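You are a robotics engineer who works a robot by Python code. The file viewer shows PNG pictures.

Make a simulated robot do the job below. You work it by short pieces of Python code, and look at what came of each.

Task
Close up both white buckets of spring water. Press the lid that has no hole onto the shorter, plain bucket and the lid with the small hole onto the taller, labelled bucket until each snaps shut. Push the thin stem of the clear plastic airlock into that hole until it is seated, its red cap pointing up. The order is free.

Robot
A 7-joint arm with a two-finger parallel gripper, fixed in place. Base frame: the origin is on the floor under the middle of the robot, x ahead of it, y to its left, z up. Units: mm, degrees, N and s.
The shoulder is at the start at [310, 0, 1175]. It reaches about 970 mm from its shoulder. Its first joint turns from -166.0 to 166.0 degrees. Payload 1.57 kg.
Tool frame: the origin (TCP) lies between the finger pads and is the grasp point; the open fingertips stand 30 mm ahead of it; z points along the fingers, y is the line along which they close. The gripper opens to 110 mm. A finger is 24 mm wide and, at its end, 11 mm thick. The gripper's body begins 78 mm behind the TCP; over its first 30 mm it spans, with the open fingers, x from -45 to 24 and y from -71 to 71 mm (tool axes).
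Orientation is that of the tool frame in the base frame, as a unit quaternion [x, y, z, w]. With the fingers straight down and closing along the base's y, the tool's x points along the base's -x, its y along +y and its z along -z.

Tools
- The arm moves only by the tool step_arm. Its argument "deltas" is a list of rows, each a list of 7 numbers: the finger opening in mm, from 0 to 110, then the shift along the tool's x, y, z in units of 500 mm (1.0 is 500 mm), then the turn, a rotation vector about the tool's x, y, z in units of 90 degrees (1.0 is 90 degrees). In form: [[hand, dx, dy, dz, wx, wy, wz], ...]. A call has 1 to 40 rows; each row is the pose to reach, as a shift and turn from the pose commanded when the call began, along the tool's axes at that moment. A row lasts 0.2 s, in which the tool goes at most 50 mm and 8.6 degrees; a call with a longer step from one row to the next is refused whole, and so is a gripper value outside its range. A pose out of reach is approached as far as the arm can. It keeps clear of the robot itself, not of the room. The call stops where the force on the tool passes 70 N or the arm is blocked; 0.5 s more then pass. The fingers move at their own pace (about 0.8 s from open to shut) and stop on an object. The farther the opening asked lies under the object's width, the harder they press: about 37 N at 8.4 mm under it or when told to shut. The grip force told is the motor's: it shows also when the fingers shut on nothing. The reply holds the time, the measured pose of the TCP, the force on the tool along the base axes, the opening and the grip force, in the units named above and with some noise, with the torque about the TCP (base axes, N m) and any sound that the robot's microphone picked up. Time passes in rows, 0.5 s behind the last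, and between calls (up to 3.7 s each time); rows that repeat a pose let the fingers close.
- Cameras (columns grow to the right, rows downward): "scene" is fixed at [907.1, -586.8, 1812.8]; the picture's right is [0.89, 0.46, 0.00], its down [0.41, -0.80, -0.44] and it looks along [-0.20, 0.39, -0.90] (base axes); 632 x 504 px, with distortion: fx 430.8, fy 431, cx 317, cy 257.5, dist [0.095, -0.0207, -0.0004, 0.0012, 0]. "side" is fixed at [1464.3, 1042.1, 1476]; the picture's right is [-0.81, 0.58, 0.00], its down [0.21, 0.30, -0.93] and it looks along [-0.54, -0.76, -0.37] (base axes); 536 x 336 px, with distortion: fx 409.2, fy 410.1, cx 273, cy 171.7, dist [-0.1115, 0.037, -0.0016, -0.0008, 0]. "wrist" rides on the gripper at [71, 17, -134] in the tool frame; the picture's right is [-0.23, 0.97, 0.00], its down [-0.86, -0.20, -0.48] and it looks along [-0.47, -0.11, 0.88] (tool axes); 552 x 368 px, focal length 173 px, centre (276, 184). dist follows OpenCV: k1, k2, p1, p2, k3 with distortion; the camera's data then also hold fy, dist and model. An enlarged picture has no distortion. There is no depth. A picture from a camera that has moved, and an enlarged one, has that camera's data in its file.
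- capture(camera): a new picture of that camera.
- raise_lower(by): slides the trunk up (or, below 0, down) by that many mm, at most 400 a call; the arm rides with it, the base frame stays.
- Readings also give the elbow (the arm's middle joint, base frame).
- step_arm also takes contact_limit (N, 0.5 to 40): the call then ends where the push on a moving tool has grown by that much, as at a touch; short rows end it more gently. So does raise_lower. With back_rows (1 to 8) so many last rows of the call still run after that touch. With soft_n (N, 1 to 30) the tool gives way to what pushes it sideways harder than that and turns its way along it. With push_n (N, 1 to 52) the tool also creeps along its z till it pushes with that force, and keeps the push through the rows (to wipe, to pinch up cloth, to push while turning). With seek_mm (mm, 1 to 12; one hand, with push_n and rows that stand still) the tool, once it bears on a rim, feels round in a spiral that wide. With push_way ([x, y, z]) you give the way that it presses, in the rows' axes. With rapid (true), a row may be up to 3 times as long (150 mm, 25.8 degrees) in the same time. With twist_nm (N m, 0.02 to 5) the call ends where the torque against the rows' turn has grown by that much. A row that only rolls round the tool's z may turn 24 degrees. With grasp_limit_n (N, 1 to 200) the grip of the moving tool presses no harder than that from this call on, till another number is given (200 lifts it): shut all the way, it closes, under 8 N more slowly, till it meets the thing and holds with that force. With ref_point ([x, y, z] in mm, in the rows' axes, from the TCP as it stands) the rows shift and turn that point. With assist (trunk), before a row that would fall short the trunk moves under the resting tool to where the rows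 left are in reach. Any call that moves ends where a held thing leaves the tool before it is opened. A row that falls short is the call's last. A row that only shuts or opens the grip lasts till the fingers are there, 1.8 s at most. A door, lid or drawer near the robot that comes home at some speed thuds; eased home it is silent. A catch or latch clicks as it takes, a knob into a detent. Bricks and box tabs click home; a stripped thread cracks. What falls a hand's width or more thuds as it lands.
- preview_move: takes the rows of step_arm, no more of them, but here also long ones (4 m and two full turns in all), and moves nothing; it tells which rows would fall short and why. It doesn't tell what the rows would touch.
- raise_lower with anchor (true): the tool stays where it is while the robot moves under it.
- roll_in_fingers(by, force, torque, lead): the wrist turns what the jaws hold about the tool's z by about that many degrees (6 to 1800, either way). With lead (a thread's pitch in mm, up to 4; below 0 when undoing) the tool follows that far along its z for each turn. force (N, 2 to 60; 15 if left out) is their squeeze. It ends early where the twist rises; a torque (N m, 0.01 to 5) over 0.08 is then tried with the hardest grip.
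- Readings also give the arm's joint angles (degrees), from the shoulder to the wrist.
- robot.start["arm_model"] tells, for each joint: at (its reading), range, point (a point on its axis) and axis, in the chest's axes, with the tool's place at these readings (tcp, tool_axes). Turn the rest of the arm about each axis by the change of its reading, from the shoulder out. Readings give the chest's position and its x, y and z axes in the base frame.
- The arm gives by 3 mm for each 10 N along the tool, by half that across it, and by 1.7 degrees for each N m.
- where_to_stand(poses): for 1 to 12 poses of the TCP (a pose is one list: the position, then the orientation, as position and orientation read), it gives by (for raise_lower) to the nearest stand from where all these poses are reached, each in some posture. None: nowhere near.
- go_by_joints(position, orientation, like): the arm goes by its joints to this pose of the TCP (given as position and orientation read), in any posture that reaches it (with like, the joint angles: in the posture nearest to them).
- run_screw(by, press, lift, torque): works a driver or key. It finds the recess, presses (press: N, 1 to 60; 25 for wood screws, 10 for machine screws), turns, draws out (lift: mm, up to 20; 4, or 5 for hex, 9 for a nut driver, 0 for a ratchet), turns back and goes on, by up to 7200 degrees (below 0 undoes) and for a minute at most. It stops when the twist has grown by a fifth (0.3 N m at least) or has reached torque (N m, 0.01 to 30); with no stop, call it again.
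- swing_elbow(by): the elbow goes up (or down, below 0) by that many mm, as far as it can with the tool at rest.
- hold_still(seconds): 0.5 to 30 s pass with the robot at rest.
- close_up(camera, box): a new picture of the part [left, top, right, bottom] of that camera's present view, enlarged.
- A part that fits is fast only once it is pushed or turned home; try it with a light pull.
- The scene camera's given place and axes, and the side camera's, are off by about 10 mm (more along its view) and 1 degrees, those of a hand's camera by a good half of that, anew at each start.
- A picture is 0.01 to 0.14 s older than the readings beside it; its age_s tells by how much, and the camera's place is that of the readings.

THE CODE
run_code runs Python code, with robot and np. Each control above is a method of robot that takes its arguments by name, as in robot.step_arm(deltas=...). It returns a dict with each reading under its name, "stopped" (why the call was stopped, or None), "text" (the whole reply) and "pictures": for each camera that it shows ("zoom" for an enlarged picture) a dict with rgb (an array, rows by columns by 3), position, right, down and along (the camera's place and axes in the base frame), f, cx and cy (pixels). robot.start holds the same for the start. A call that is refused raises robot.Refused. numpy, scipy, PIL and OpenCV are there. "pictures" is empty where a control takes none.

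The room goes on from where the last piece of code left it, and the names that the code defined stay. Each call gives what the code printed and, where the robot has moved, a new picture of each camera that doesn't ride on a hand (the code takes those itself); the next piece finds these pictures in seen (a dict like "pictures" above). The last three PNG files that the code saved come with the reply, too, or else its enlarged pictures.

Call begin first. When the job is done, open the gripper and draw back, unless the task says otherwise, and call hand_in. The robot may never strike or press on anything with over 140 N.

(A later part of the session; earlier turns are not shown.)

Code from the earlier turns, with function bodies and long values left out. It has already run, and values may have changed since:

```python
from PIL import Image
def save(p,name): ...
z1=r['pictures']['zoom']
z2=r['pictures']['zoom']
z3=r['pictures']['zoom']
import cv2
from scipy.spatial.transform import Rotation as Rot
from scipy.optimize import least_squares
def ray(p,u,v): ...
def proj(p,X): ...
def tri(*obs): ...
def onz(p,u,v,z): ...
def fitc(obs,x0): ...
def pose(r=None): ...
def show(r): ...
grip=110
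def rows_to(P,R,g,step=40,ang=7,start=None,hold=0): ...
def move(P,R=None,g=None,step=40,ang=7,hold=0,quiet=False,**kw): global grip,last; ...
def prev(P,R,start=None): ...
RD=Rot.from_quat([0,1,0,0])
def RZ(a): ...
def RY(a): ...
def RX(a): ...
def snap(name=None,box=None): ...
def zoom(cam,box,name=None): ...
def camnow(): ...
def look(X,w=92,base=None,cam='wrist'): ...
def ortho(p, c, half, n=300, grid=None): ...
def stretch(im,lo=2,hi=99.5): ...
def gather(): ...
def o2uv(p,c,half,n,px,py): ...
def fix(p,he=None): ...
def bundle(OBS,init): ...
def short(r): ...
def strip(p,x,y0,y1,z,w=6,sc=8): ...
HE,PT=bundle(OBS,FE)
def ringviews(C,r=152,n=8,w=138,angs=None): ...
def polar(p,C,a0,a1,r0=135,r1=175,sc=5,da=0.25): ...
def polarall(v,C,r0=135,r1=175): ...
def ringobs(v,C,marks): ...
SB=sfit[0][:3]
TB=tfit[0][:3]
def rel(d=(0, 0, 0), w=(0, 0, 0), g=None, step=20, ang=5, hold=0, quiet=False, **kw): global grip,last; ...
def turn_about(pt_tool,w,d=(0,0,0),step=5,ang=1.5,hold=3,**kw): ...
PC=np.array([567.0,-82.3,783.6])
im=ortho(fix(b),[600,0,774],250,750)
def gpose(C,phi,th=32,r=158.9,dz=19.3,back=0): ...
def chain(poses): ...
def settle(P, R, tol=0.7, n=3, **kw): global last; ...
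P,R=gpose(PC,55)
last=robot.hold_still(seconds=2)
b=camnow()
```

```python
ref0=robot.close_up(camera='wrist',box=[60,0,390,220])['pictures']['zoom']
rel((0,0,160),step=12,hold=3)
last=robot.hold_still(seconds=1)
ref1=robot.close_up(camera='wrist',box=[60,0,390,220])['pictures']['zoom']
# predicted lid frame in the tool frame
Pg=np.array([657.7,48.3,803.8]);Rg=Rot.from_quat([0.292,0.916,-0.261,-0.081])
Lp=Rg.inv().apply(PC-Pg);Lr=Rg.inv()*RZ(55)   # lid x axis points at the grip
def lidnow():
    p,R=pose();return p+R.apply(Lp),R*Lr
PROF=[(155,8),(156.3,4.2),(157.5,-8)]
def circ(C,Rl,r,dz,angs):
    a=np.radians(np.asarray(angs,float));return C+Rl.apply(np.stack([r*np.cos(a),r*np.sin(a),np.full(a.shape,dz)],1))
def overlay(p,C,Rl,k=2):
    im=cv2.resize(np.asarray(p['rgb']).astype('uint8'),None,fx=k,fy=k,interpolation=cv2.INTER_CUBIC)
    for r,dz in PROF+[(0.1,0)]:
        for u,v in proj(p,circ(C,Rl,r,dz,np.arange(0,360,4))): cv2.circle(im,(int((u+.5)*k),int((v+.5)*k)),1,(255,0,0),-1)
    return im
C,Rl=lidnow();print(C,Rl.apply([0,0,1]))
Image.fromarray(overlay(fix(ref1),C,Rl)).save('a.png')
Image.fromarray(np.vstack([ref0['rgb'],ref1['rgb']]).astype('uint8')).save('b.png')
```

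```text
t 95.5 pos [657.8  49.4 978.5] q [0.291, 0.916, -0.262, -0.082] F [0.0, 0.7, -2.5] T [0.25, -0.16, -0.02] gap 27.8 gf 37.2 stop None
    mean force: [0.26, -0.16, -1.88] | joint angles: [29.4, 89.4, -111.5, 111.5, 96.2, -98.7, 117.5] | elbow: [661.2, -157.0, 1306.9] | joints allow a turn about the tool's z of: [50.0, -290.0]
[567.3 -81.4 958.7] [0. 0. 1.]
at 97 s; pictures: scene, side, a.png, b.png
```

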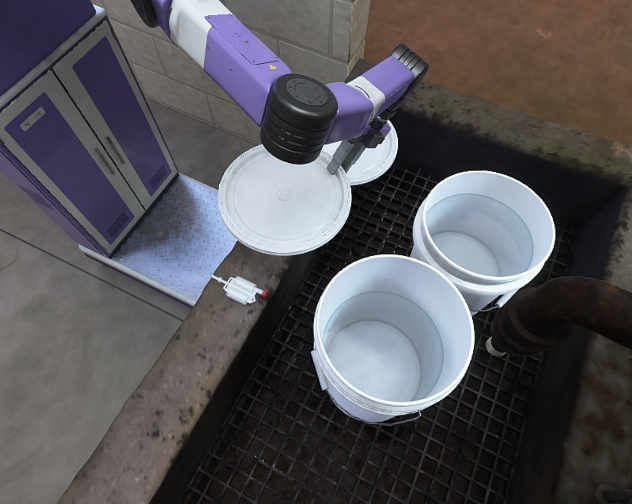

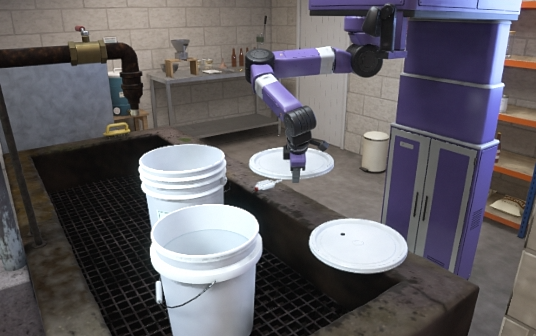

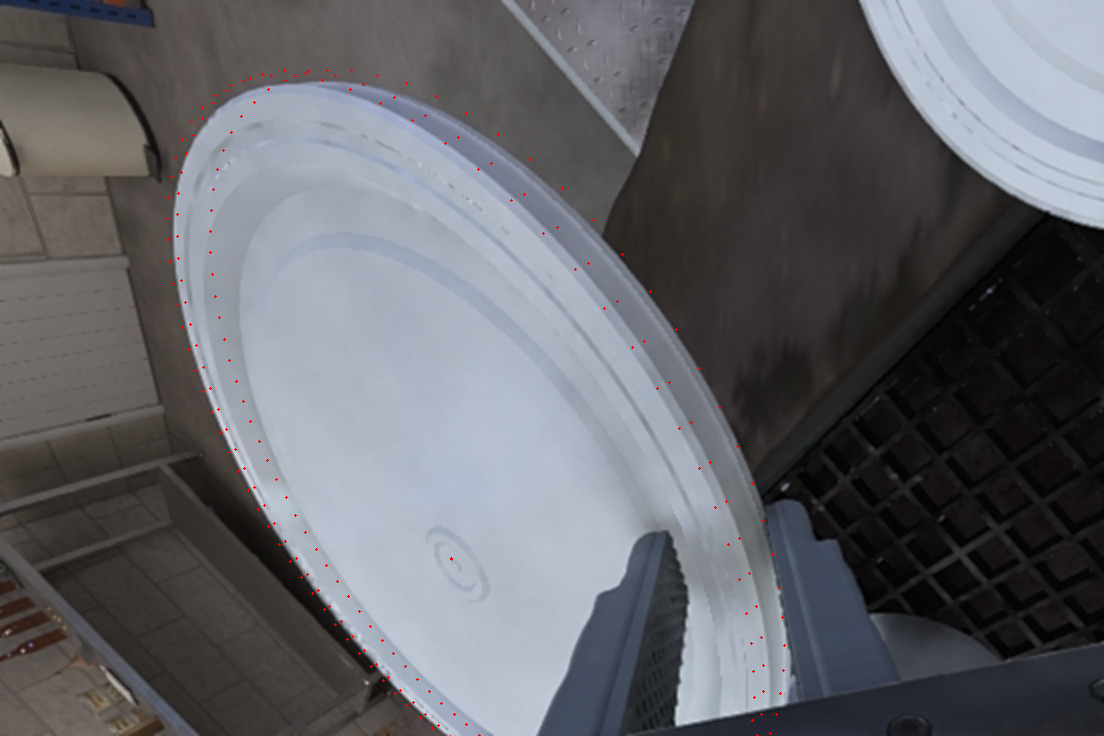

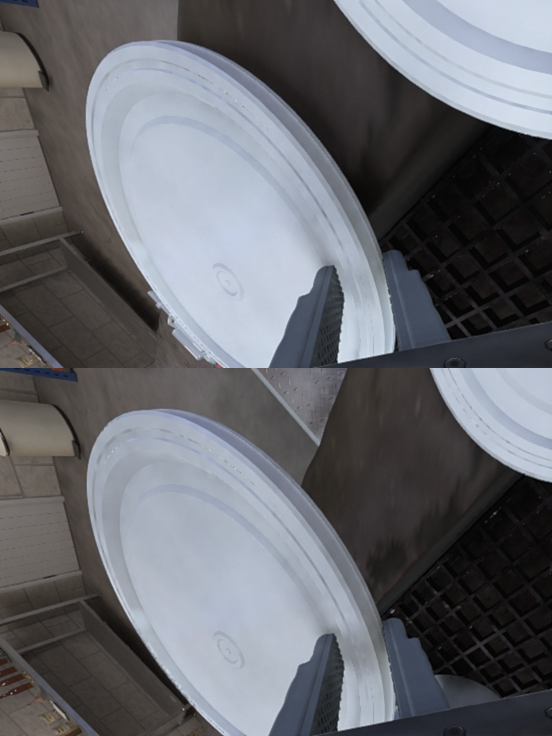

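```python
from scipy.ndimage import map_coordinates,gaussian_filter
from scipy.spatial import ConvexHull
def hull(p,C,Rl,prof):
    pts=np.vstack([proj(p,circ(C,Rl,r,dz,np.arange(0,360,1.5))) for r,dz in prof])
    h=ConvexHull(pts);return pts[h.vertices],h.equations
def edges(p,C,Rl,prof,k=10,thr=50,mask=None,n=150):
    V,E=hull(p,C,Rl,prof);g=gaussian_filter(np.asarray(p['rgb']).astype(float).mean(2),0.7);H,W=g.shape
    Vc=np.vstack([V,V[:1]]);s=np.r_[0,np.cumsum(np.linalg.norm(np.diff(Vc,axis=0),axis=1))]
    out=[]
    for t in np.linspace(0,s[-1],n,endpoint=False):
        q=np.array([np.interp(t,s,Vc[:,0]),np.interp(t,s,Vc[:,1])]);nn=E[np.argmax(E[:,:2]@q+E[:,2]),:2]
        ts=np.arange(-k-3,k+3.01,0.25);L=q+ts[:,None]*nn
        if L.min()<1 or L[:,0].max()>W-2 or L[:,1].max()>H-2: continue
        if mask and not mask(*q): continue
        v=map_coordinates(g,[L[:,1],L[:,0]],order=1);d=v[:-12]-v[12:]
        i=np.argmax(d)
        if d[i]<thr or i in(0,len(d)-1): continue
        d2=v[i:i+12]-v[i+1:i+13];d2=np.clip(d2,0,None)**2
        out.append(q+nn*((ts[i:i+12]+0.125)@d2/d2.sum()))
    return np.array(out)
def sdist(p,C,Rl,prof,pts):
    V,E=hull(p,C,Rl,prof);return (pts@E[:,:2].T+E[:,2]).max(1)
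def fitlid(obs,C,Rl,prof=None,marks=(),level=False):
    prof=prof or PROF
    def mk(x): return C+x[:3],Rot.from_rotvec([x[3],x[4],0],degrees=True)*Rl
    def res(x):
        c,r=mk(x);o=[]
        for p,pts in obs: o+=list(sdist(p,c,r,prof,pts)/p['f']*((c-p['position'])@p['along']))
        for p,uv in marks: o+=list(4*(proj(p,c)[0]-uv)/p['f']*((c-p['position'])@p['along']))
        if level:o+=[x[3]*100,x[4]*100]
        return o
    s=least_squares(res,np.zeros(5),loss='soft_l1',f_scale=0.5,diff_step=None,x_scale=1)
    c,r=mk(s.x);n=r.apply([0,0,1])
    print('centre',c,'lean x,y deg',np.round(np.degrees(n[:2]),2).tolist(),'med res',round(float(np.median(np.abs(s.fun))),2),'n',len(s.fun))
    return c,r
def inhand(name='a.png',mask=lambda u,v: not(u>375 and v>240)):
    global Lp,Lr
    p=fix(robot.close_up(camera='wrist',box=[60,0,390,220])['pictures']['zoom'])
    C,Rl=lidnow()
    for k in (10,4):
        e=edges(p,C,Rl,PROF,k=k,thr=30,mask=mask);C,Rl=fitlid([(p,e)],C,Rl)
    im=overlay(p,C,Rl)
    for u,v in e:cv2.circle(im,(int((u+.5)*2),int((v+.5)*2)),2,(0,255,0),-1)
    Image.fromarray(im).save(name)
    return C,Rl,p,e
C,Rl,p,e=inhand()
print('with mark');fitlid([(p,e)],C,Rl,marks=[(p,np.array([228.0,282.0]))])
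# fixed cameras: mounting errors from the known points
def calcam(obs):
    def res(x):
        o=list(x[:3]/10)+list(x[3:]/1)
        for p,X,uv in obs:
            q=fix(p,x);o+=list((proj(q,X)[0]-uv)/q['f']*((X-q['position'])@q['along'])/0.7)
        return o
    return res
for nm,(zz,box) in {'b.png':('scene',[205,135,365,263]),'c.png':('side',[235,125,355,200])}.items():
    q=zoom(zz,box,nm); globals()['hold_'+zz]=q
```

```text
centre [571.5 -82.1 958. ] lean x,y deg [0.67, -0.71] med res 0.2 n 100
centre [571.6 -82.  958.2] lean x,y deg [0.64, -0.74] med res 0.17 n 99
with mark
centre [570.7 -82.5 957.7] lean x,y deg [0.67, -0.6] med res 0.21 n 101
at 97 s; pictures: a.png, b.png, c.png
```

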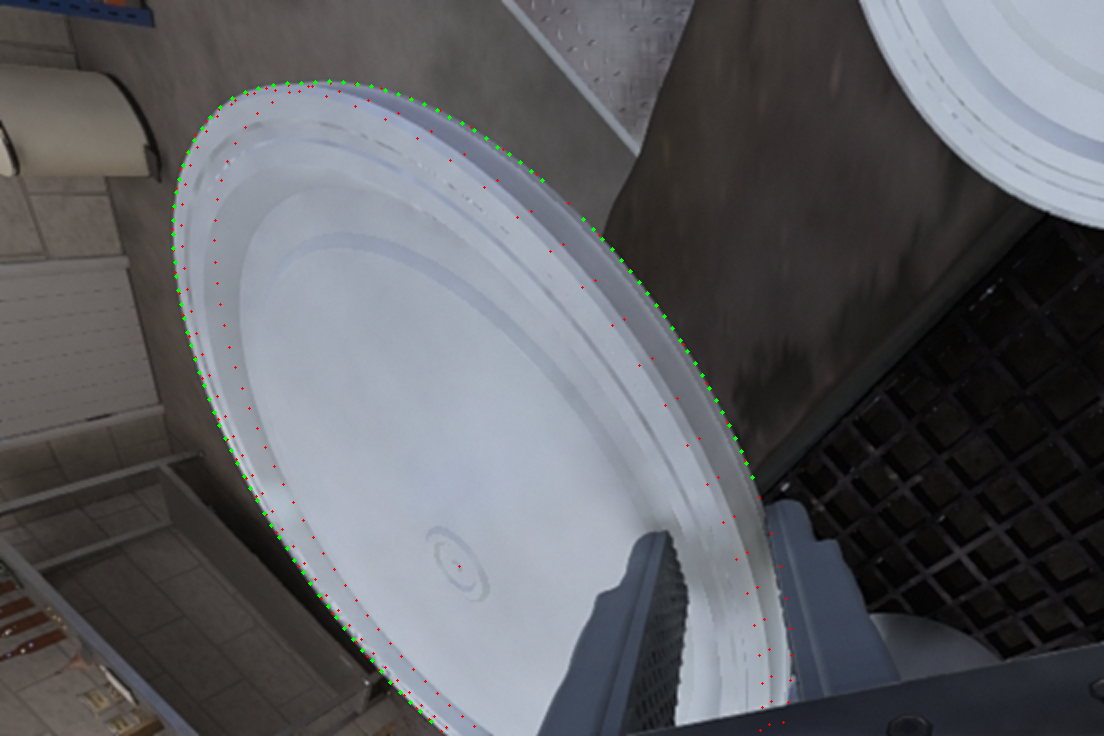

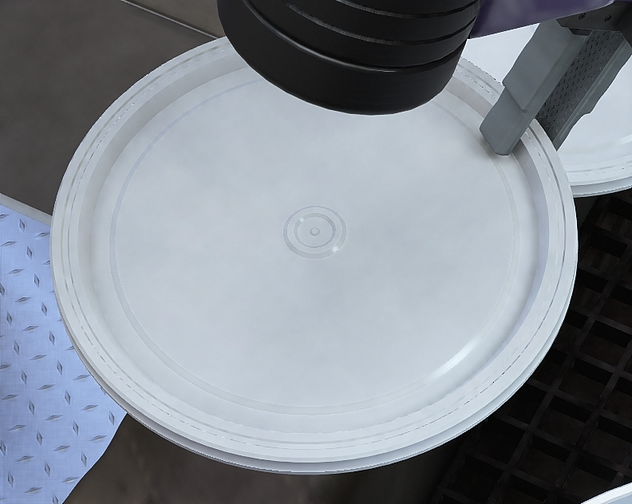

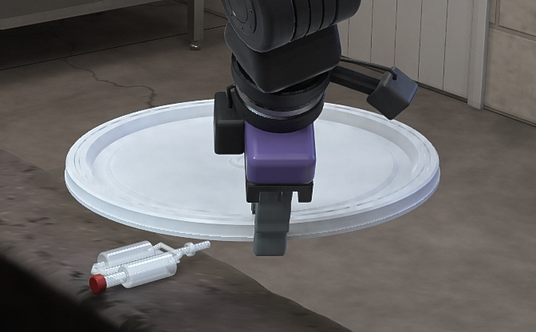

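```python
Cm,Rlm=fitlid([(p,e)],C,Rl,marks=[(p,np.array([228.0,282.0]))])
pp,RR=pose();Lp=RR.inv().apply(Cm-pp);Lr=RR.inv()*Rlm
I=Rot.identity()
BPROF=[(151,0),(152.2,-1.5)]
BOX={('scene','S'):[395,160,575,304],('scene','T'):[285,245,505,420],('side','S'):[135,195,279,285],('side','T'):[125,135,245,210]}
BZ={k:zoom(k[0],v) for k,v in BOX.items()}
pts={'scene':[(z1,PT['pc'],(335,222)),(z2,PT['hc'],(298,253)),(z2,PT['hole'],(260,320)),(z1,PT['cap'],(268,421)),(z1,PT['tip'],(101,366)),(hold_scene,Cm,(314.5,231.5))],
'side':[(z3,PT['pc'],(168,108)),(z3,PT['hc'],(334,207)),(z3,PT['hole'],(296,186)),(z3,PT['cap'],(80,72)),(z3,PT['tip'],(143,50))]}
CE={}
for cam in pts:
    f0=calcam([(a,b_,np.array(c)) for a,b_,c in pts[cam]])
    x=least_squares(f0,np.zeros(6)).x
    for k in (14,5):
        ed=[]
        for nm,Cb in (('S',SB),('T',TB)):
            q=fix(BZ[cam,nm],x);v0=proj(q,Cb)[0]
            ee=edges(q,Cb,I,BPROF,k=k,thr=70,mask=lambda u,v:v<v0[1]-10);ed.append((BZ[cam,nm],Cb,ee))
        def res(x):
            o=f0(x)
            for p_,Cb,ee in ed:
                q=fix(p_,x);o+=list(sdist(q,Cb,I,BPROF,ee)/q['f']*((Cb-q['position'])@q['along'])/2)
            return o
        s=least_squares(res,x,loss='soft_l1');x=s.x
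    CE[cam]=x;print(cam,x,[len(a[2]) for a in ed]);print(np.array(s.fun[6:6+2*len(pts[cam])])*0.7);print(np.array(s.fun[6+2*len(pts[cam]):])[::4]*2)
```

```text
centre [570.7 -82.5 957.7] lean x,y deg [0.67, -0.6] med res 0.21 n 101
scene [4.3 2.6 9.2 0.8 0.2 0.1] [63, 62]
[ 0.6  0.1  0.5  2.3  0.   0.5 -0.7 -0.3 -0.4 -1.7 -1.3 -0.2]
[ 4.1 -0.2 -0.5 -0.7 -0.6 -0.6 -0.5 -0.3 -0.3 -0.2 -0.1 -0.1  0.   0.1  0.1  0.1  3.1  1.4 -0.3 -0.1 -0.   0.1  0.2  0.3  0.4  0.5  0.5  0.5  0.2
  0.2  0.1  0.1]
side [-1.7 -0.6 -3.   0.3  0.1 -0. ] [48, 68]
[ 0.6 -0.5 -0.2  1.9 -0.2 -0.3 -0.3  0.3  0.5 -0.3]
[ 0.7 -0.2 -0.2 -0.1 -0.3 -0.1 -0.2 -0.1 -0.   0.  -0.1 -0.5 -0.6 -0.4 -0.2 -0.2 -0.1  0.  -0.   0.   0.1  0.1  0.1  0.2  0.3  0.4  0.4  0.5  0.5]
at 97 s; pictures: 221_zoom.png, 222_zoom.png, 223_zoom.png
```

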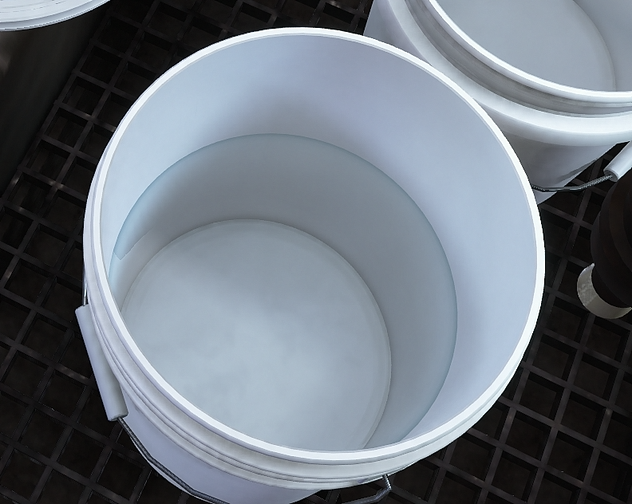

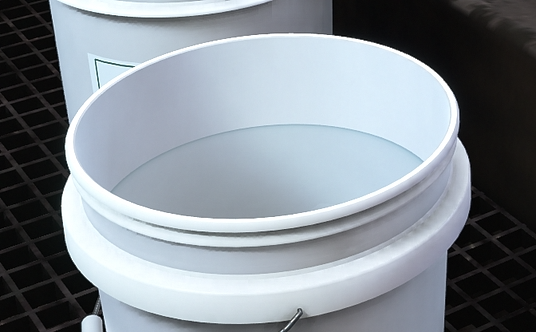

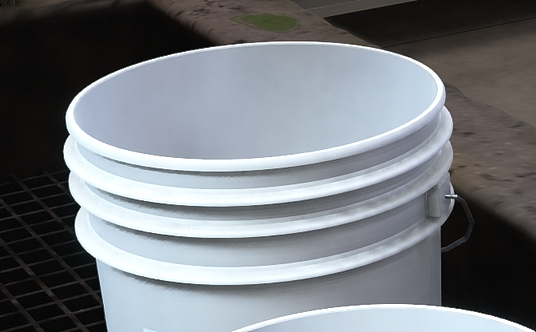

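```python
def tcp_for(C,phi):
    R=RZ(phi)*Lr.inv();return np.array(C,float)-R.apply(Lp),R
def path(poses,g=None,**kw):
    global last,grip
    if g is not None: grip=g
    for i in range(0,len(poses),38):
        p0,R0=pose();rows=[]
        for P,R in poses[i:i+38]:
            d=R0.inv().apply(np.array(P,float)-p0); w=(R0.inv()*R).as_rotvec(degrees=True)
            rows.append([float(grip)]+list(map(float,d/500))+list(map(float,w/90)))
        last=robot.step_arm(deltas=rows+[rows[-1]],**kw);show(last)
        if short(last):return False
    return True
def lidpath(way,step=16,ang=3.5,**kw):
    C,Rl=lidnow();v=Rl.apply([1,0,0]);ph=np.degrees(np.arctan2(v[1],v[0]))
    ph+=360*round((way[0][1]-ph)/360);ps=[]
    for C2,ph2 in way:
        C2=np.array(C2,float);n=int(np.ceil(max(np.linalg.norm(C2-C)/step,abs(ph2-ph)/ang,1)))
        for k in range(1,n+1): ps.append(tcp_for(C+(C2-C)*k/n,ph+(ph2-ph)*k/n))
        C,ph=C2,ph2
    return path(ps,**kw)
ok=lidpath([([700,60,970],90),([880,100,970],130),([SB[0],SB[1],960],160)])
C,Rl,p,e=inhand()
print(lidnow()[0])
```

```text
t 104.1 pos [875.1 148.1 980.6] q [-0.545, 0.791, -0.224, 0.165] F [-1.2, -0.6, -1.8] T [0.07, 0.3, 0.03] gap 27.8 gf 36.8 stop None
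    joint angles: [18.6, 99.7, -120.8, 105.2, 58.1, -69.4, 29.8] | elbow: [679.8, -88.5, 1367.2] | joints allow a turn about the tool's z of: [220.0, -210.0]
centre [1024.3   99.7  960.1] lean x,y deg [-0.12, -0.33] med res 0.23 n 101
centre [1024.3   99.8  960.1] lean x,y deg [-0.1, -0.3] med res 0.21 n 100
[1024.9   97.3  961. ]
at 104 s; pictures: scene, side, a.png
```

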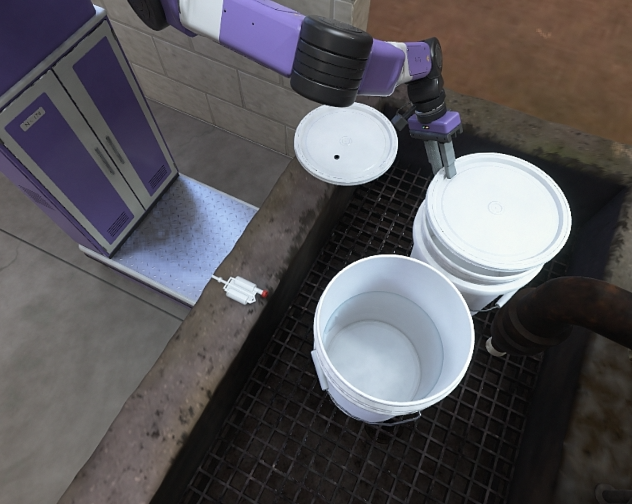

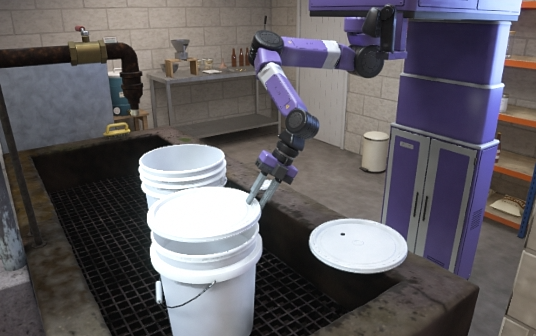

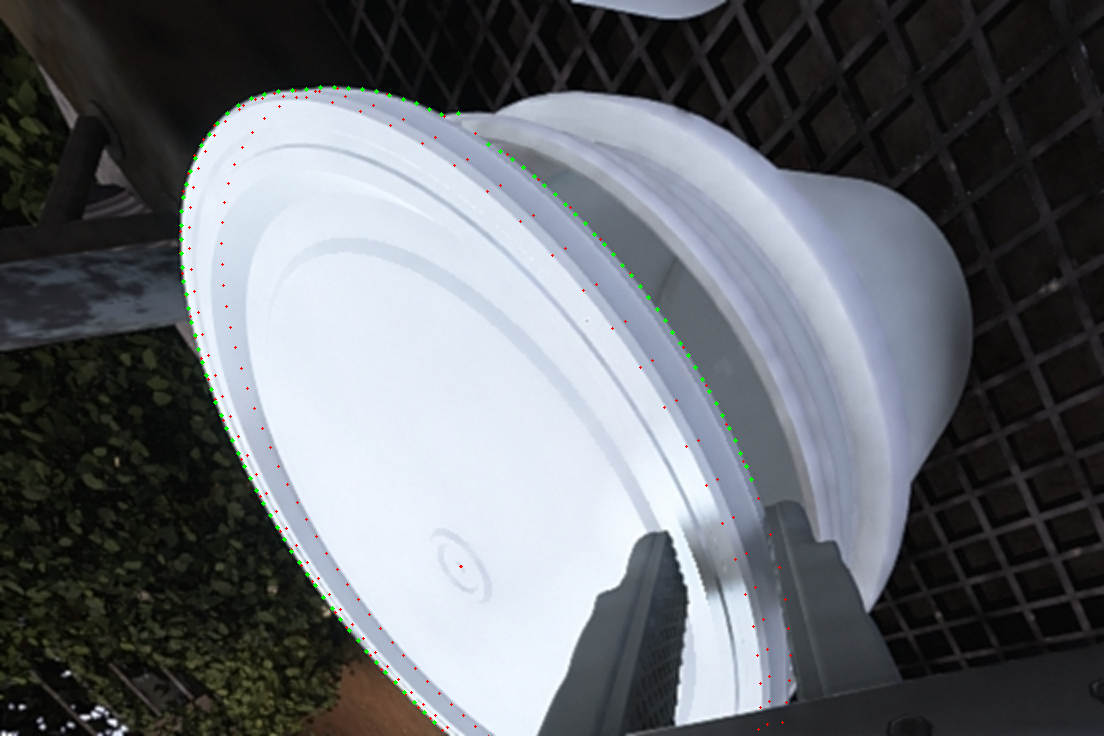

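```python
def setinhand(C,Rl):
    global Lp,Lr
    pp,RR=pose();Lp=RR.inv().apply(C-pp);Lr=RR.inv()*Rl
setinhand(C+[0.2,-0.4,0],Rl)
lidpath([([SB[0],SB[1],926],160)],step=6)
def fixedfit(nm,C,Rl,level=False,name='b.png',far=10):
    obs=[];ims=[]
    qs=[fix(zoom(cam,BOX[cam,nm]),CE[cam]) for cam in ('scene','side')]
    for k in (12,4):
        obs=[]
        for q in qs:
            v0=proj(q,C)[0]
            obs.append((q,edges(q,C,Rl,PROF,k=k,thr=70,mask=lambda u,v:v<v0[1]+far)))
        C,Rl=fitlid(obs,C,Rl,level=level)
    for q,ee in obs:
        im=overlay(q,C,Rl,k=1)
        for u,v in ee:cv2.circle(im,(int(u+.5),int(v+.5)),1,(0,255,0),-1)
        ims.append(np.pad(im,((0,504-im.shape[0]),(0,0),(0,0))))
    Image.fromarray(np.hstack(ims)).save(name)
    return C,Rl
last=robot.hold_still(seconds=0.5)
print('wrist');C,Rl,p,e=inhand(mask=lambda u,v:u<215)
print('fixed');Cf,Rf=fixedfit('S',*lidnow());print(SB,lidnow()[0])
```

```text
t 106.2 pos [875.7 145.6 946.7] q [-0.549, 0.789, -0.223, 0.162] F [-0.4, -0.2, -2.0] T [0.1, 0.29, 0.0] gap 27.8 gf 36.5 stop None
    joint angles: [17.9, 96.6, -123.3, 103.1, 55.2, -67.9, 30.2] | elbow: [683.1, -88.5, 1343.0] | joints allow a turn about the tool's z of: [220.0, -210.0]
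wrist
centre [1033.    92.1  922.1] lean x,y deg [-0.47, -0.39] med res 0.11 n 65
centre [1032.6   92.4  922.3] lean x,y deg [-0.45, -0.36] med res 0.12 n 66
fixed
centre [1024.4   96.8  927. ] lean x,y deg [-0.17, -0.52] med res 0.22 n 84
centre [1024.7   97.8  926.8] lean x,y deg [0.04, -0.19] med res 0.14 n 94
[1024.6   98.4  907.8] [1025.3   98.   925.4]
at 107 s; pictures: scene, side, a.png, b.png
```

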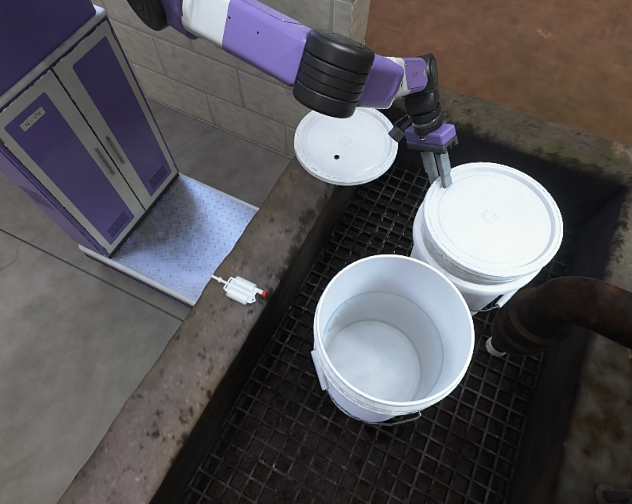

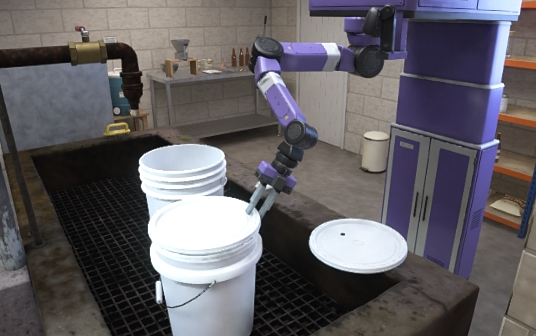

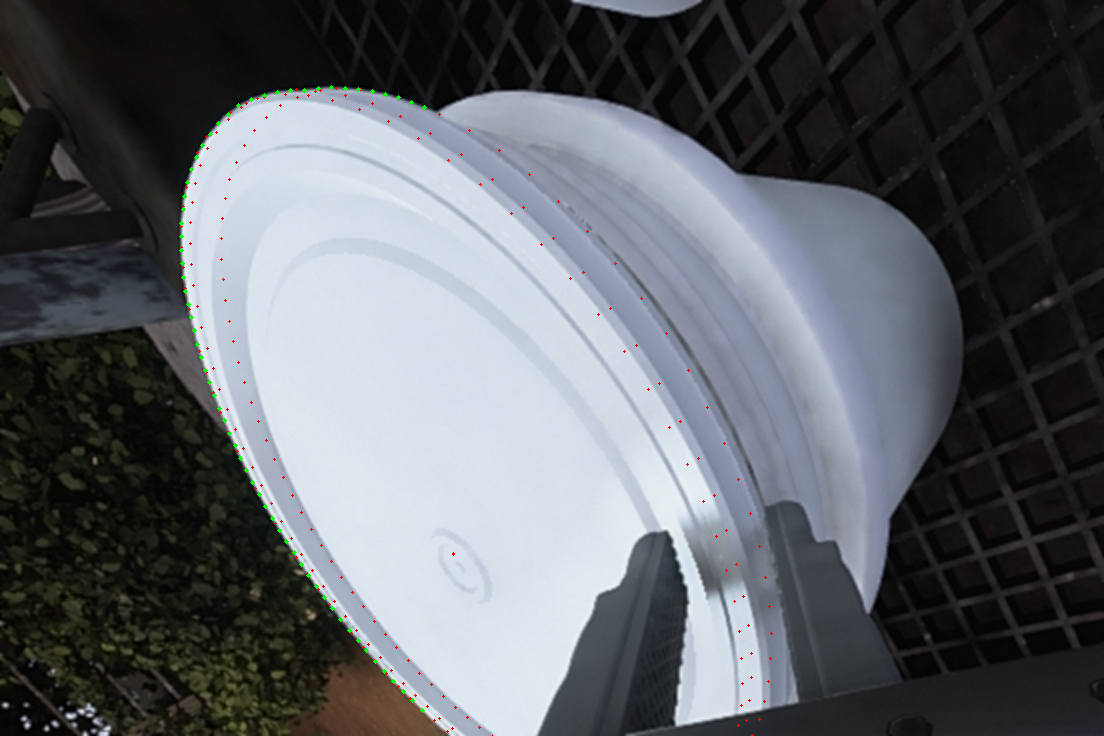

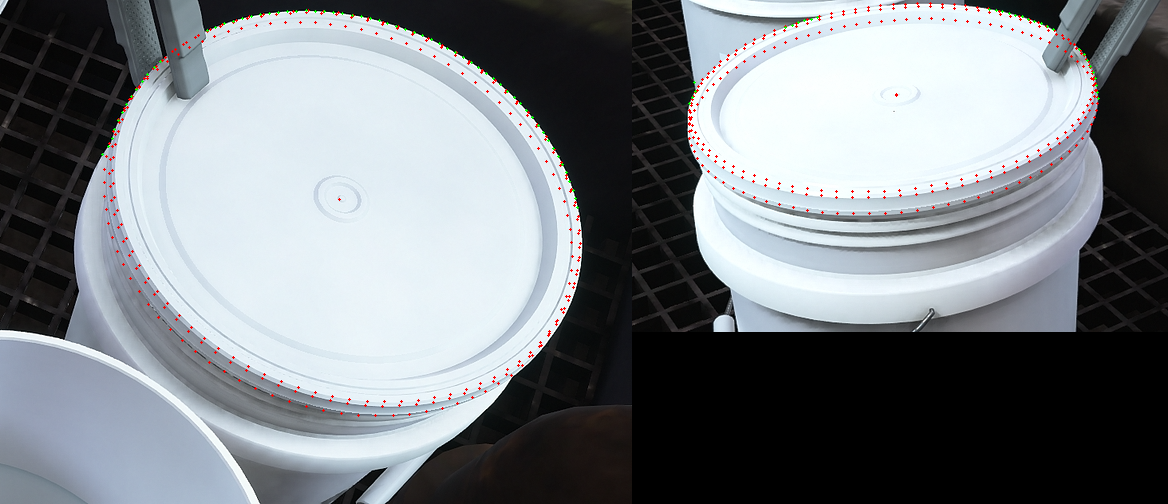

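```python
setinhand(Cf,Rf)
for i in range(6):
    rel((0,0.1,-4),step=1,contact_limit=3,hold=0,quiet=True)
    st=last['stopped']
    last=robot.hold_still(seconds=0.8);show(last);print('lid',lidnow()[0])
    if st or last['mean force'][2]>-0.6:break
Cf,Rf=fixedfit('S',*lidnow())
save(robot.close_up(camera='wrist',box=[60,0,390,220])['pictures']['zoom'],'a.png')
```

```text
t 108.9 pos [874.7 145.5 943.3] q [-0.549, 0.789, -0.223, 0.162] F [-0.3, -0.4, -2.3] T [0.09, 0.32, -0.01] gap 27.8 gf 37.1 stop None
    mean force: [-0.02, 0.25, -2.15] | joint angles: [17.8, 96.1, -123.5, 102.9, 54.7, -67.9, 30.5] | elbow: [682.2, -88.1, 1340.8]
lid [1023.7   97.6  923.4]
t 111.1 pos [873.9 145.1 938.9] q [-0.549, 0.789, -0.223, 0.162] F [-0.1, -0.8, -1.4] T [0.08, 0.25, -0.02] gap 27.8 gf 36.8 stop None
    mean force: [-0.02, 0.25, -1.97] | joint angles: [17.7, 95.6, -123.7, 102.4, 54.3, -67.8, 30.5] | elbow: [683.3, -86.1, 1338.4]
lid [1022.9   97.2  919. ]
t 113.1 pos [874.  146.1 936. ] q [-0.549, 0.789, -0.223, 0.162] F [0.5, 0.8, -1.2] T [0.08, 0.27, 0.0] gap 27.8 gf 36.8 stop None
    mean force: [0.28, -0.01, -1.82] | joint angles: [17.6, 95.2, -123.9, 102.3, 53.9, -67.8, 30.6] | elbow: [684.4, -82.4, 1332.5]
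lid [1023.    98.2  916.1]
t 115.2 pos [873.7 145.7 931.4] q [-0.549, 0.789, -0.224, 0.162] F [-0.2, -0.3, -2.1] T [0.11, 0.31, 0.02] gap 27.8 gf 36.7 stop None
    mean force: [-0.04, 0.13, -2.12] | joint angles: [17.5, 94.6, -124.1, 101.9, 53.4, -67.7, 30.8] | elbow: [684.2, -86.6, 1329.8]
lid [1022.7   97.7  911.7]
t 117.3 pos [875.3 146.4 926.9] q [-0.549, 0.789, -0.224, 0.162] F [0.3, 0.0, -2.0] T [0.1, 0.28, -0.03] gap 27.8 gf 36.9 stop None
    mean force: [-0.07, 0.02, -1.92] | joint angles: [17.3, 94.2, -124.3, 101.3, 53.2, -67.6, 30.7] | elbow: [685.7, -83.3, 1327.7]
lid [1024.3   98.4  907.2]
t 119.5 pos [876.4 146.3 923. ] q [-0.548, 0.789, -0.224, 0.164] F [0.3, 0.1, -2.7] T [0.09, 0.31, -0.01] gap 27.8 gf 36.8 stop None
    mean force: [-0.14, 0.12, -1.93] | joint angles: [17.2, 93.6, -124.5, 101.0, 52.5, -67.6, 31.0] | elbow: [684.8, -80.1, 1323.3]
lid [1025.5   98.3  903.7]
centre [1023.9   96.4  903.8] lean x,y deg [-1.01, -1.09] med res 0.29 n 118
centre [1024.9   98.4  903. ] lean x,y deg [-0.42, -0.61] med res 0.16 n 113
at 120 s; pictures: scene, side, b.png, a.png
```

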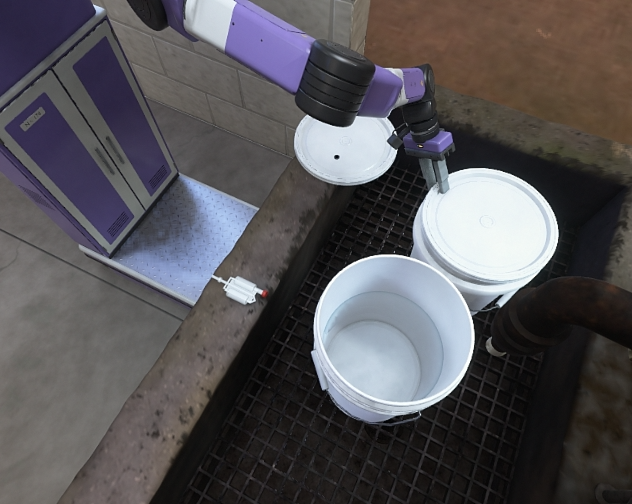

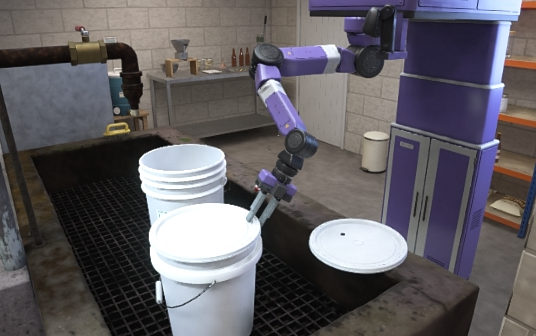

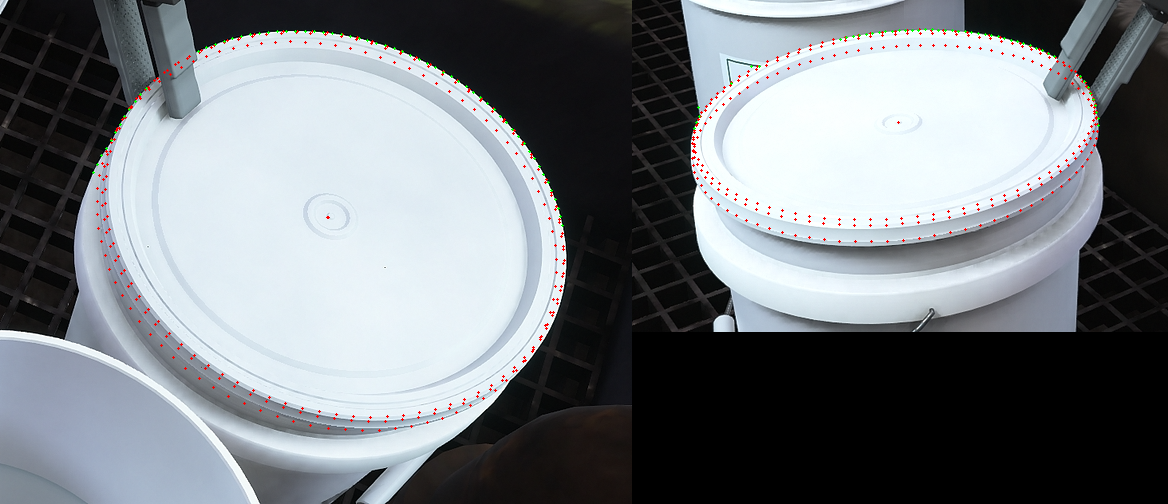

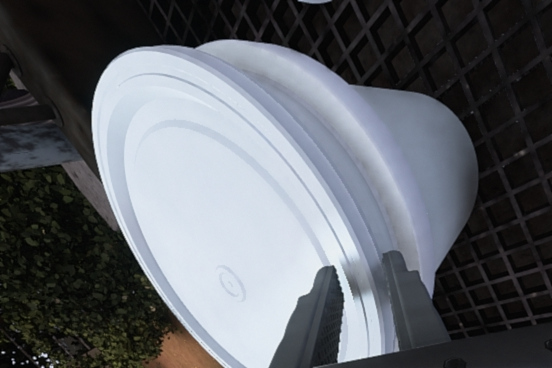

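```python
for i in range(5):
    rel((0,0,-2),step=0.7,contact_limit=3,hold=0,quiet=True)
    st=last['stopped'];t=last['text']
    if 'sound' in t or 'click' in t: print(t)
    last=robot.hold_still(seconds=0.8);show(last);print('lid',lidnow()[0])
    if st or last['mean force'][2]>-0.6:break
Cf,Rf=fixedfit('S',*lidnow())
save(robot.close_up(camera='wrist',box=[60,0,390,220])['pictures']['zoom'],'a.png')
```

```text
t 120.9 pos [874.7 145.6 922.1] q [-0.551, 0.787, -0.224, 0.164] F [-1.4, -0.3, -0.9] T [0.02, 0.05, -0.09] gap 27.8 gf 36.6 stop stopped in row 3: the force on the tool changed by as much as was asked; the commanded pose now lies on the row's line, as far along as the tool got
    joint angles: [17.3, 93.6, -124.6, 101.2, 52.2, -67.4, 30.9] | elbow: [685.8, -84.4, 1321.5] | joints allow a turn about the tool's z of: [210.0, -210.0] | stopped in row 3: the force on the tool changed by as much as was asked; the commanded pose now lies on the row's line, as far along as the tool got
t 121.7 pos [874.7 145.5 922.2] q [-0.551, 0.787, -0.223, 0.164] F [-0.7, -0.3, -1.5] T [0.03, 0.02, -0.06] gap 27.8 gf 37.0 stop None
    mean force: [-0.36, -0.61, -0.74] | joint angles: [17.3, 93.6, -124.6, 101.2, 52.2, -67.4, 30.8] | elbow: [686.6, -83.1, 1325.4]
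lid [1024.1   98.6  902.7]
centre [1023.7   96.9  903.3] lean x,y deg [-1.09, -1.06] med res 0.28 n 118
centre [1024.8   99.   902.4] lean x,y deg [-0.47, -0.52] med res 0.18 n 113
at 122 s; pictures: scene, side, b.png, a.png
```

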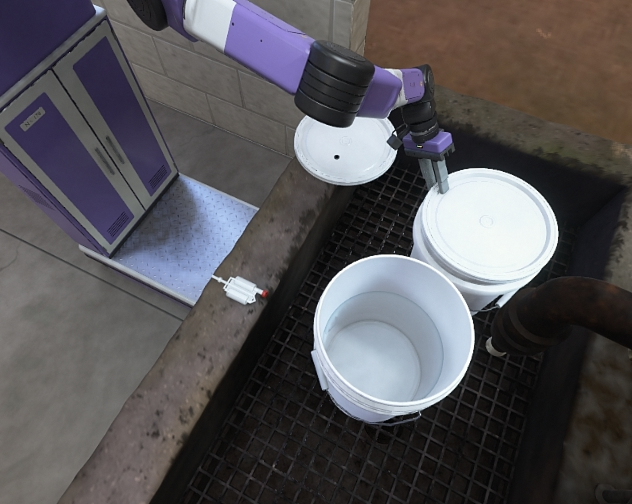

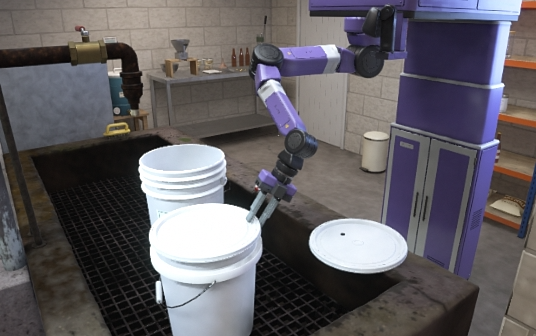

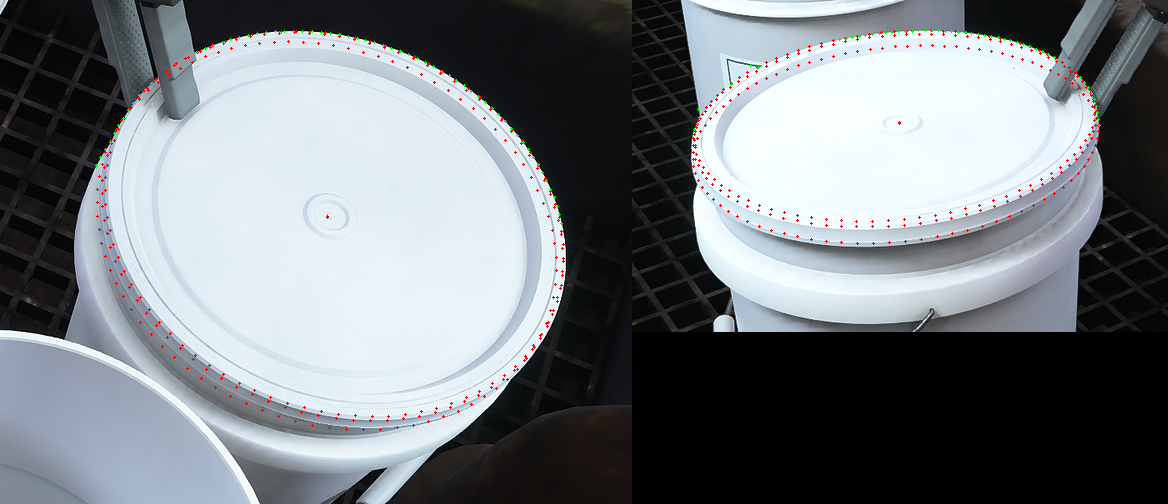

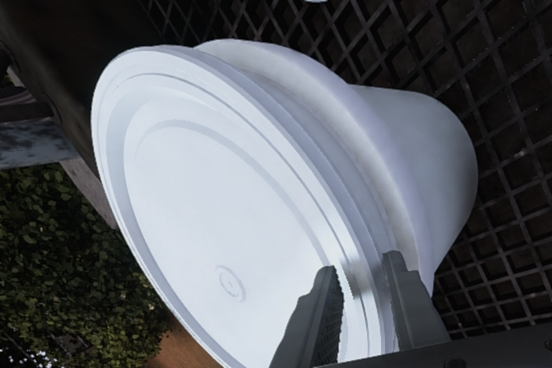

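```python
rel(g=38,hold=3)
Rn=pose()[1]
rel(-25*Rn.apply([0,0,1])+[0,0,4],step=6)
rel((0,0,50),step=20)
Cf,Rf=fixedfit('S',Cf,Rf)
rest_S={cam:zoom(cam,BOX[cam,'S']) for cam in ('scene','side')}
RP=RZ(10)*RY(-15)*RD
def tip_pose(T,R): return np.array(T,float)-30*R.apply([0,0,1]),R
move(*tip_pose([SB[0],SB[1],975],RP),g=0,step=25)
move(*tip_pose([SB[0]+8,SB[1]+2,925],RP),step=15)
save(camnow(),'a.png')
```

```text
t 122.8 pos [875.  146.1 922. ] q [-0.551, 0.787, -0.223, 0.164] F [0.1, 0.5, -0.2] T [0.02, -0.01, 0.0] gap 37.9 gf 0.0 stop None
    mean force: [-0.11, -0.11, -0.3] | joint angles: [17.3, 93.5, -124.5, 101.1, 52.3, -67.4, 30.7] | elbow: [682.8, -83.0, 1323.6] | joints allow a turn about the tool's z of: [210.0, -210.0]
t 124.6 pos [863.1 149.6 946.5] q [-0.551, 0.787, -0.223, 0.164] F [0.4, -0.5, 0.6] T [0.06, 0.0, 0.03] gap 37.9 gf 0.0 stop None
    joint angles: [18.2, 95.8, -122.5, 105.2, 53.8, -69.9, 31.6] | elbow: [684.3, -89.2, 1338.6] | joints allow a turn about the tool's z of: [210.0, -220.0]
t 125.8 pos [862.2 151.2 998. ] q [-0.55, 0.788, -0.223, 0.164] F [-0.8, 0.3, 0.3] T [0.0, -0.01, 0.02] gap 37.9 gf 0.0 stop None
    joint angles: [19.8, 101.5, -118.7, 108.5, 59.5, -71.2, 29.4] | elbow: [677.8, -94.1, 1376.5] | joints allow a turn about the tool's z of: [220.0, -150.0]
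centre [1023.7   97.   903.1] lean x,y deg [-1.25, -0.95] med res 0.29 n 126
centre [1024.9   99.1  902.2] lean x,y deg [-0.59, -0.45] med res 0.16 n 122
t 128.3 pos [1017.3   97.4 1002.3] q [-0.088, 0.988, 0.013, 0.127] F [0.5, 0.1, 0.3] T [-0.01, -0.03, 0.0] gap 0.0 gf 28.6 stop None
    joint angles: [20.9, 87.4, -101.8, 61.5, 85.4, -65.9, 32.9] | elbow: [679.6, -101.6, 1302.5] | joints allow a turn about the tool's z of: [140.0, -200.0]
t 129.4 pos [1024.9   96.8  954.1] q [-0.084, 0.988, 0.012, 0.131] F [1.4, 0.3, -0.4] T [0.02, -0.02, -0.01] gap 0.0 gf 28.6 stop None
    joint angles: [18.6, 82.5, -102.1, 55.9, 82.6, -62.7, 31.2] | elbow: [680.2, -84.7, 1273.2] | joints allow a turn about the tool's z of: [140.0, -200.0]
at 129 s; pictures: scene, side, b.png, a.png
```

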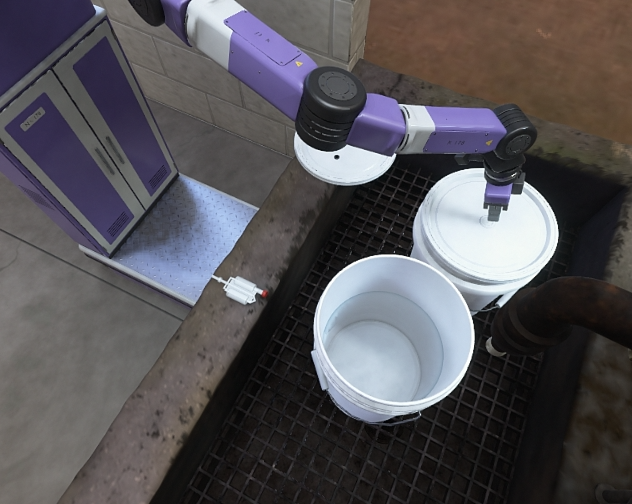

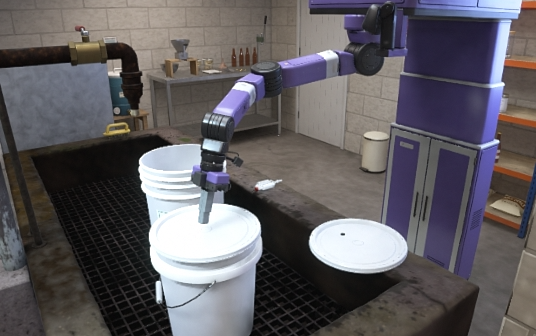

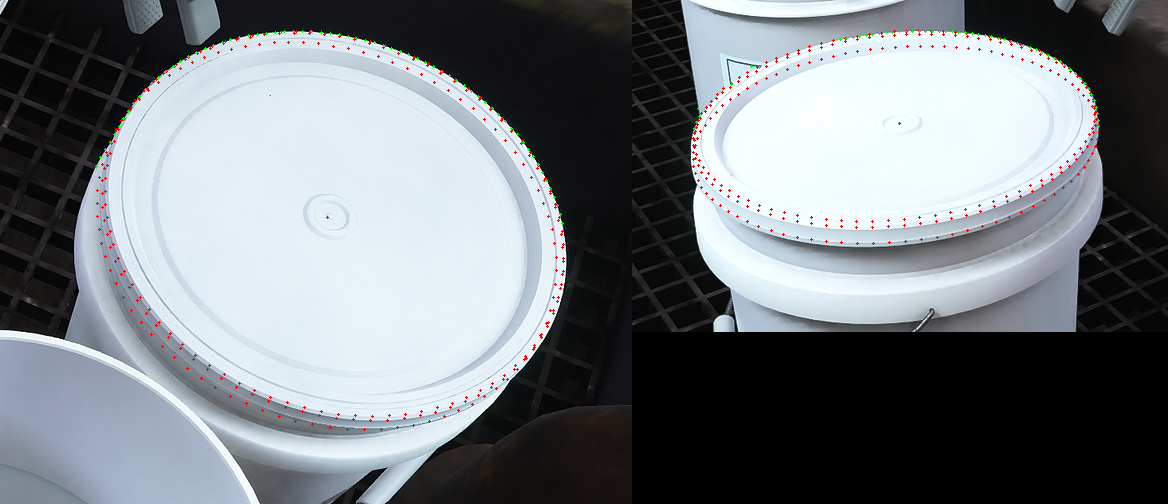

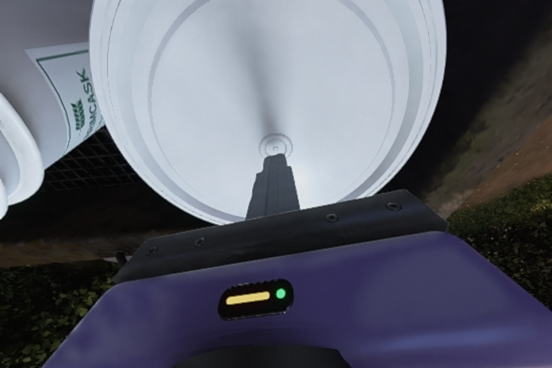

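```python
rel((0,1.5,-10),step=5,quiet=True)
rel((0,0,-20),step=1.5,contact_limit=4)
z_touch=pose()[0][2]
def press(F,n=10):
    global last
    way=list(map(float,pose()[1].inv().apply([0,0,-1.])))
    last=robot.step_arm(deltas=[[float(grip),0,0,0,0,0,0]]*n,push_n=F,push_way=way);show(last)
for F in (15,30,45):
    press(F)
    if 'click' in last['text'] or 'snap' in last['text']: break
```

```text
t 132.9 pos [1026.2   99.9  935.5] q [-0.084, 0.988, 0.012, 0.131] F [0.6, 0.4, 2.6] T [-0.05, -0.02, -0.02] gap 0.0 gf 29.1 stop stopped in row 10: the force on the tool changed by as much as was asked; the commanded pose now lies on the row's line, as far along as the tool got
    joint angles: [17.5, 81.0, -103.2, 53.5, 82.7, -60.7, 30.4] | elbow: [682.1, -77.2, 1264.6] | joints allow a turn about the tool's z of: [140.0, -200.0] | stopped in row 10: the force on the tool changed by as much as was asked; the commanded pose now lies on the row's line, as far along as the tool got
t 135.0 pos [1026.2   99.8  935.4] q [-0.084, 0.988, 0.013, 0.131] F [-1.5, 0.0, 16.2] T [0.0, 0.13, -0.04] gap 0.0 gf 29.1 stop None
    mean force: [-2.05, 0.07, 13.78] | joint angles: [17.4, 80.8, -102.9, 53.2, 82.5, -60.8, 30.1] | elbow: [681.1, -77.3, 1262.1] | joints allow a turn about the tool's z of: [140.0, -200.0]
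t 137.2 pos [1026.1  100.   935.3] q [-0.084, 0.988, 0.01, 0.132] F [-4.9, -1.3, 29.4] T [0.0, 0.28, 0.01] gap 0.0 gf 28.5 stop None
    mean force: [-5.0, -0.55, 28.53] | joint angles: [17.3, 80.7, -102.8, 53.2, 82.0, -60.9, 30.4] | elbow: [676.6, -76.1, 1263.7] | joints allow a turn about the tool's z of: [140.0, -200.0]
t 139.4 pos [1026.2   99.9  935.3] q [-0.083, 0.988, 0.01, 0.132] F [-8.0, -1.5, 43.3] T [-0.02, 0.39, 0.01] gap 0.0 gf 28.9 stop None
    mean force: [-8.19, -0.94, 43.79] | joint angles: [17.2, 80.4, -102.5, 52.8, 81.9, -61.0, 30.1] | elbow: [679.1, -75.3, 1261.6] | joints allow a turn about the tool's z of: [140.0, -200.0]
at 139 s; pictures: scene, side
```

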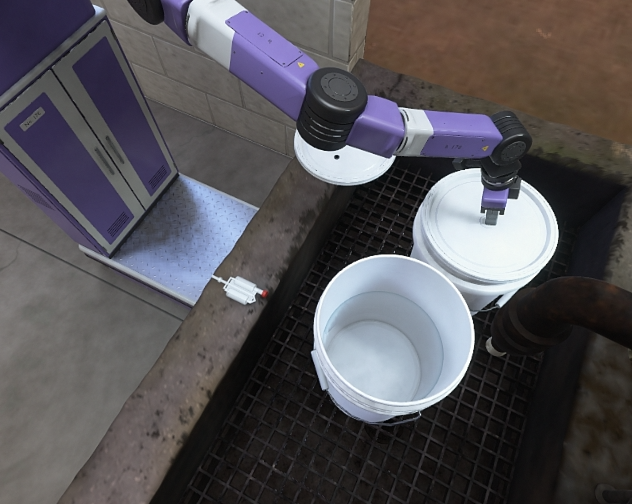

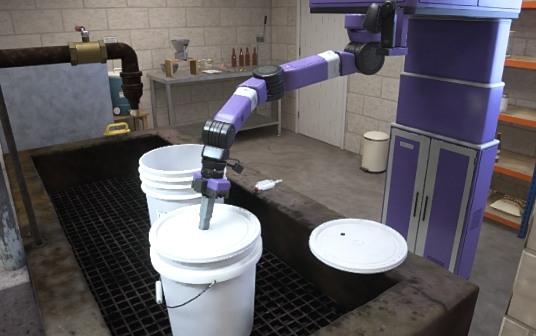

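```python
press(52);print(last['text'])
for i in range(3):
    rel((0,0,-1.2),step=0.6,hold=4)
    if last['stopped'] or last['wrist_force'][2]>61: break
```

```text
t 141.6 pos [1026.2   99.9  935.2] q [-0.083, 0.988, 0.011, 0.132] F [-10.1, -1.0, 52.3] T [0.0, 0.52, -0.03] gap 0.0 gf 28.3 stop None
    mean force: [-9.53, -0.61, 51.66] | joint angles: [17.1, 80.3, -102.2, 52.6, 81.7, -61.1, 30.0] | elbow: [679.1, -75.3, 1261.6] | joints allow a turn about the tool's z of: [140.0, -200.0]
time_s: 141.6
position: [1026.2, 99.9, 935.2]
orientation: [-0.083, 0.988, 0.011, 0.132]
wrist_force: [-10.1, -1.0, 52.3]
mean force: [-9.53, -0.61, 51.66]
wrist_torque: [0.0, 0.52, -0.03]
finger_gap: 0.0
finger_force: 28.3
joint angles: [17.1, 80.3, -102.2, 52.6, 81.7, -61.1, 30.0]
elbow: [679.1, -75.3, 1261.6]
joints allow a turn about the tool's z of: [140.0, -200.0]
trunk travel left (down, up): [-507.0, 103.0]
chest position: [308.6, -0.7, 1331.4]
chest axes: [[1.0, 0.0, 0.001], [0.0, 1.0, 0.0002], [-0.001, -0.0002, 1.0]]
t 142.9 pos [1026.2   99.9  935.2] q [-0.083, 0.988, 0.011, 0.132] F [-10.0, -0.6, 55.1] T [-0.06, 0.51, 0.03] gap 0.0 gf 28.7 stop None
    mean force: [-10.13, -0.79, 54.95] | joint angles: [17.1, 80.2, -102.1, 52.5, 81.7, -61.1, 29.9] | elbow: [677.3, -76.4, 1257.5] | joints allow a turn about the tool's z of: [140.0, -200.0]
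t 144.2 pos [1026.1   99.9  935.2] q [-0.082, 0.988, 0.011, 0.134] F [-8.5, -0.6, 56.0] T [-0.02, 0.43, -0.04] gap 0.0 gf 28.9 stop None
    mean force: [-8.59, -0.36, 56.86] | joint angles: [17.3, 80.2, -102.2, 52.9, 81.4, -60.9, 30.2] | elbow: [679.4, -78.3, 1258.7] | joints allow a turn about the tool's z of: [140.0, -200.0]
t 145.5 pos [1026.2   99.9  935.2] q [-0.083, 0.988, 0.011, 0.132] F [-10.8, -0.5, 58.7] T [-0.09, 0.54, 0.02] gap 0.0 gf 29.0 stop None
    mean force: [-11.12, -1.29, 58.75] | joint angles: [17.0, 80.2, -102.1, 52.5, 81.6, -61.1, 29.9] | elbow: [680.3, -75.7, 1257.5] | joints allow a turn about the tool's z of: [140.0, -200.0]
at 146 s; pictures: scene, side
```

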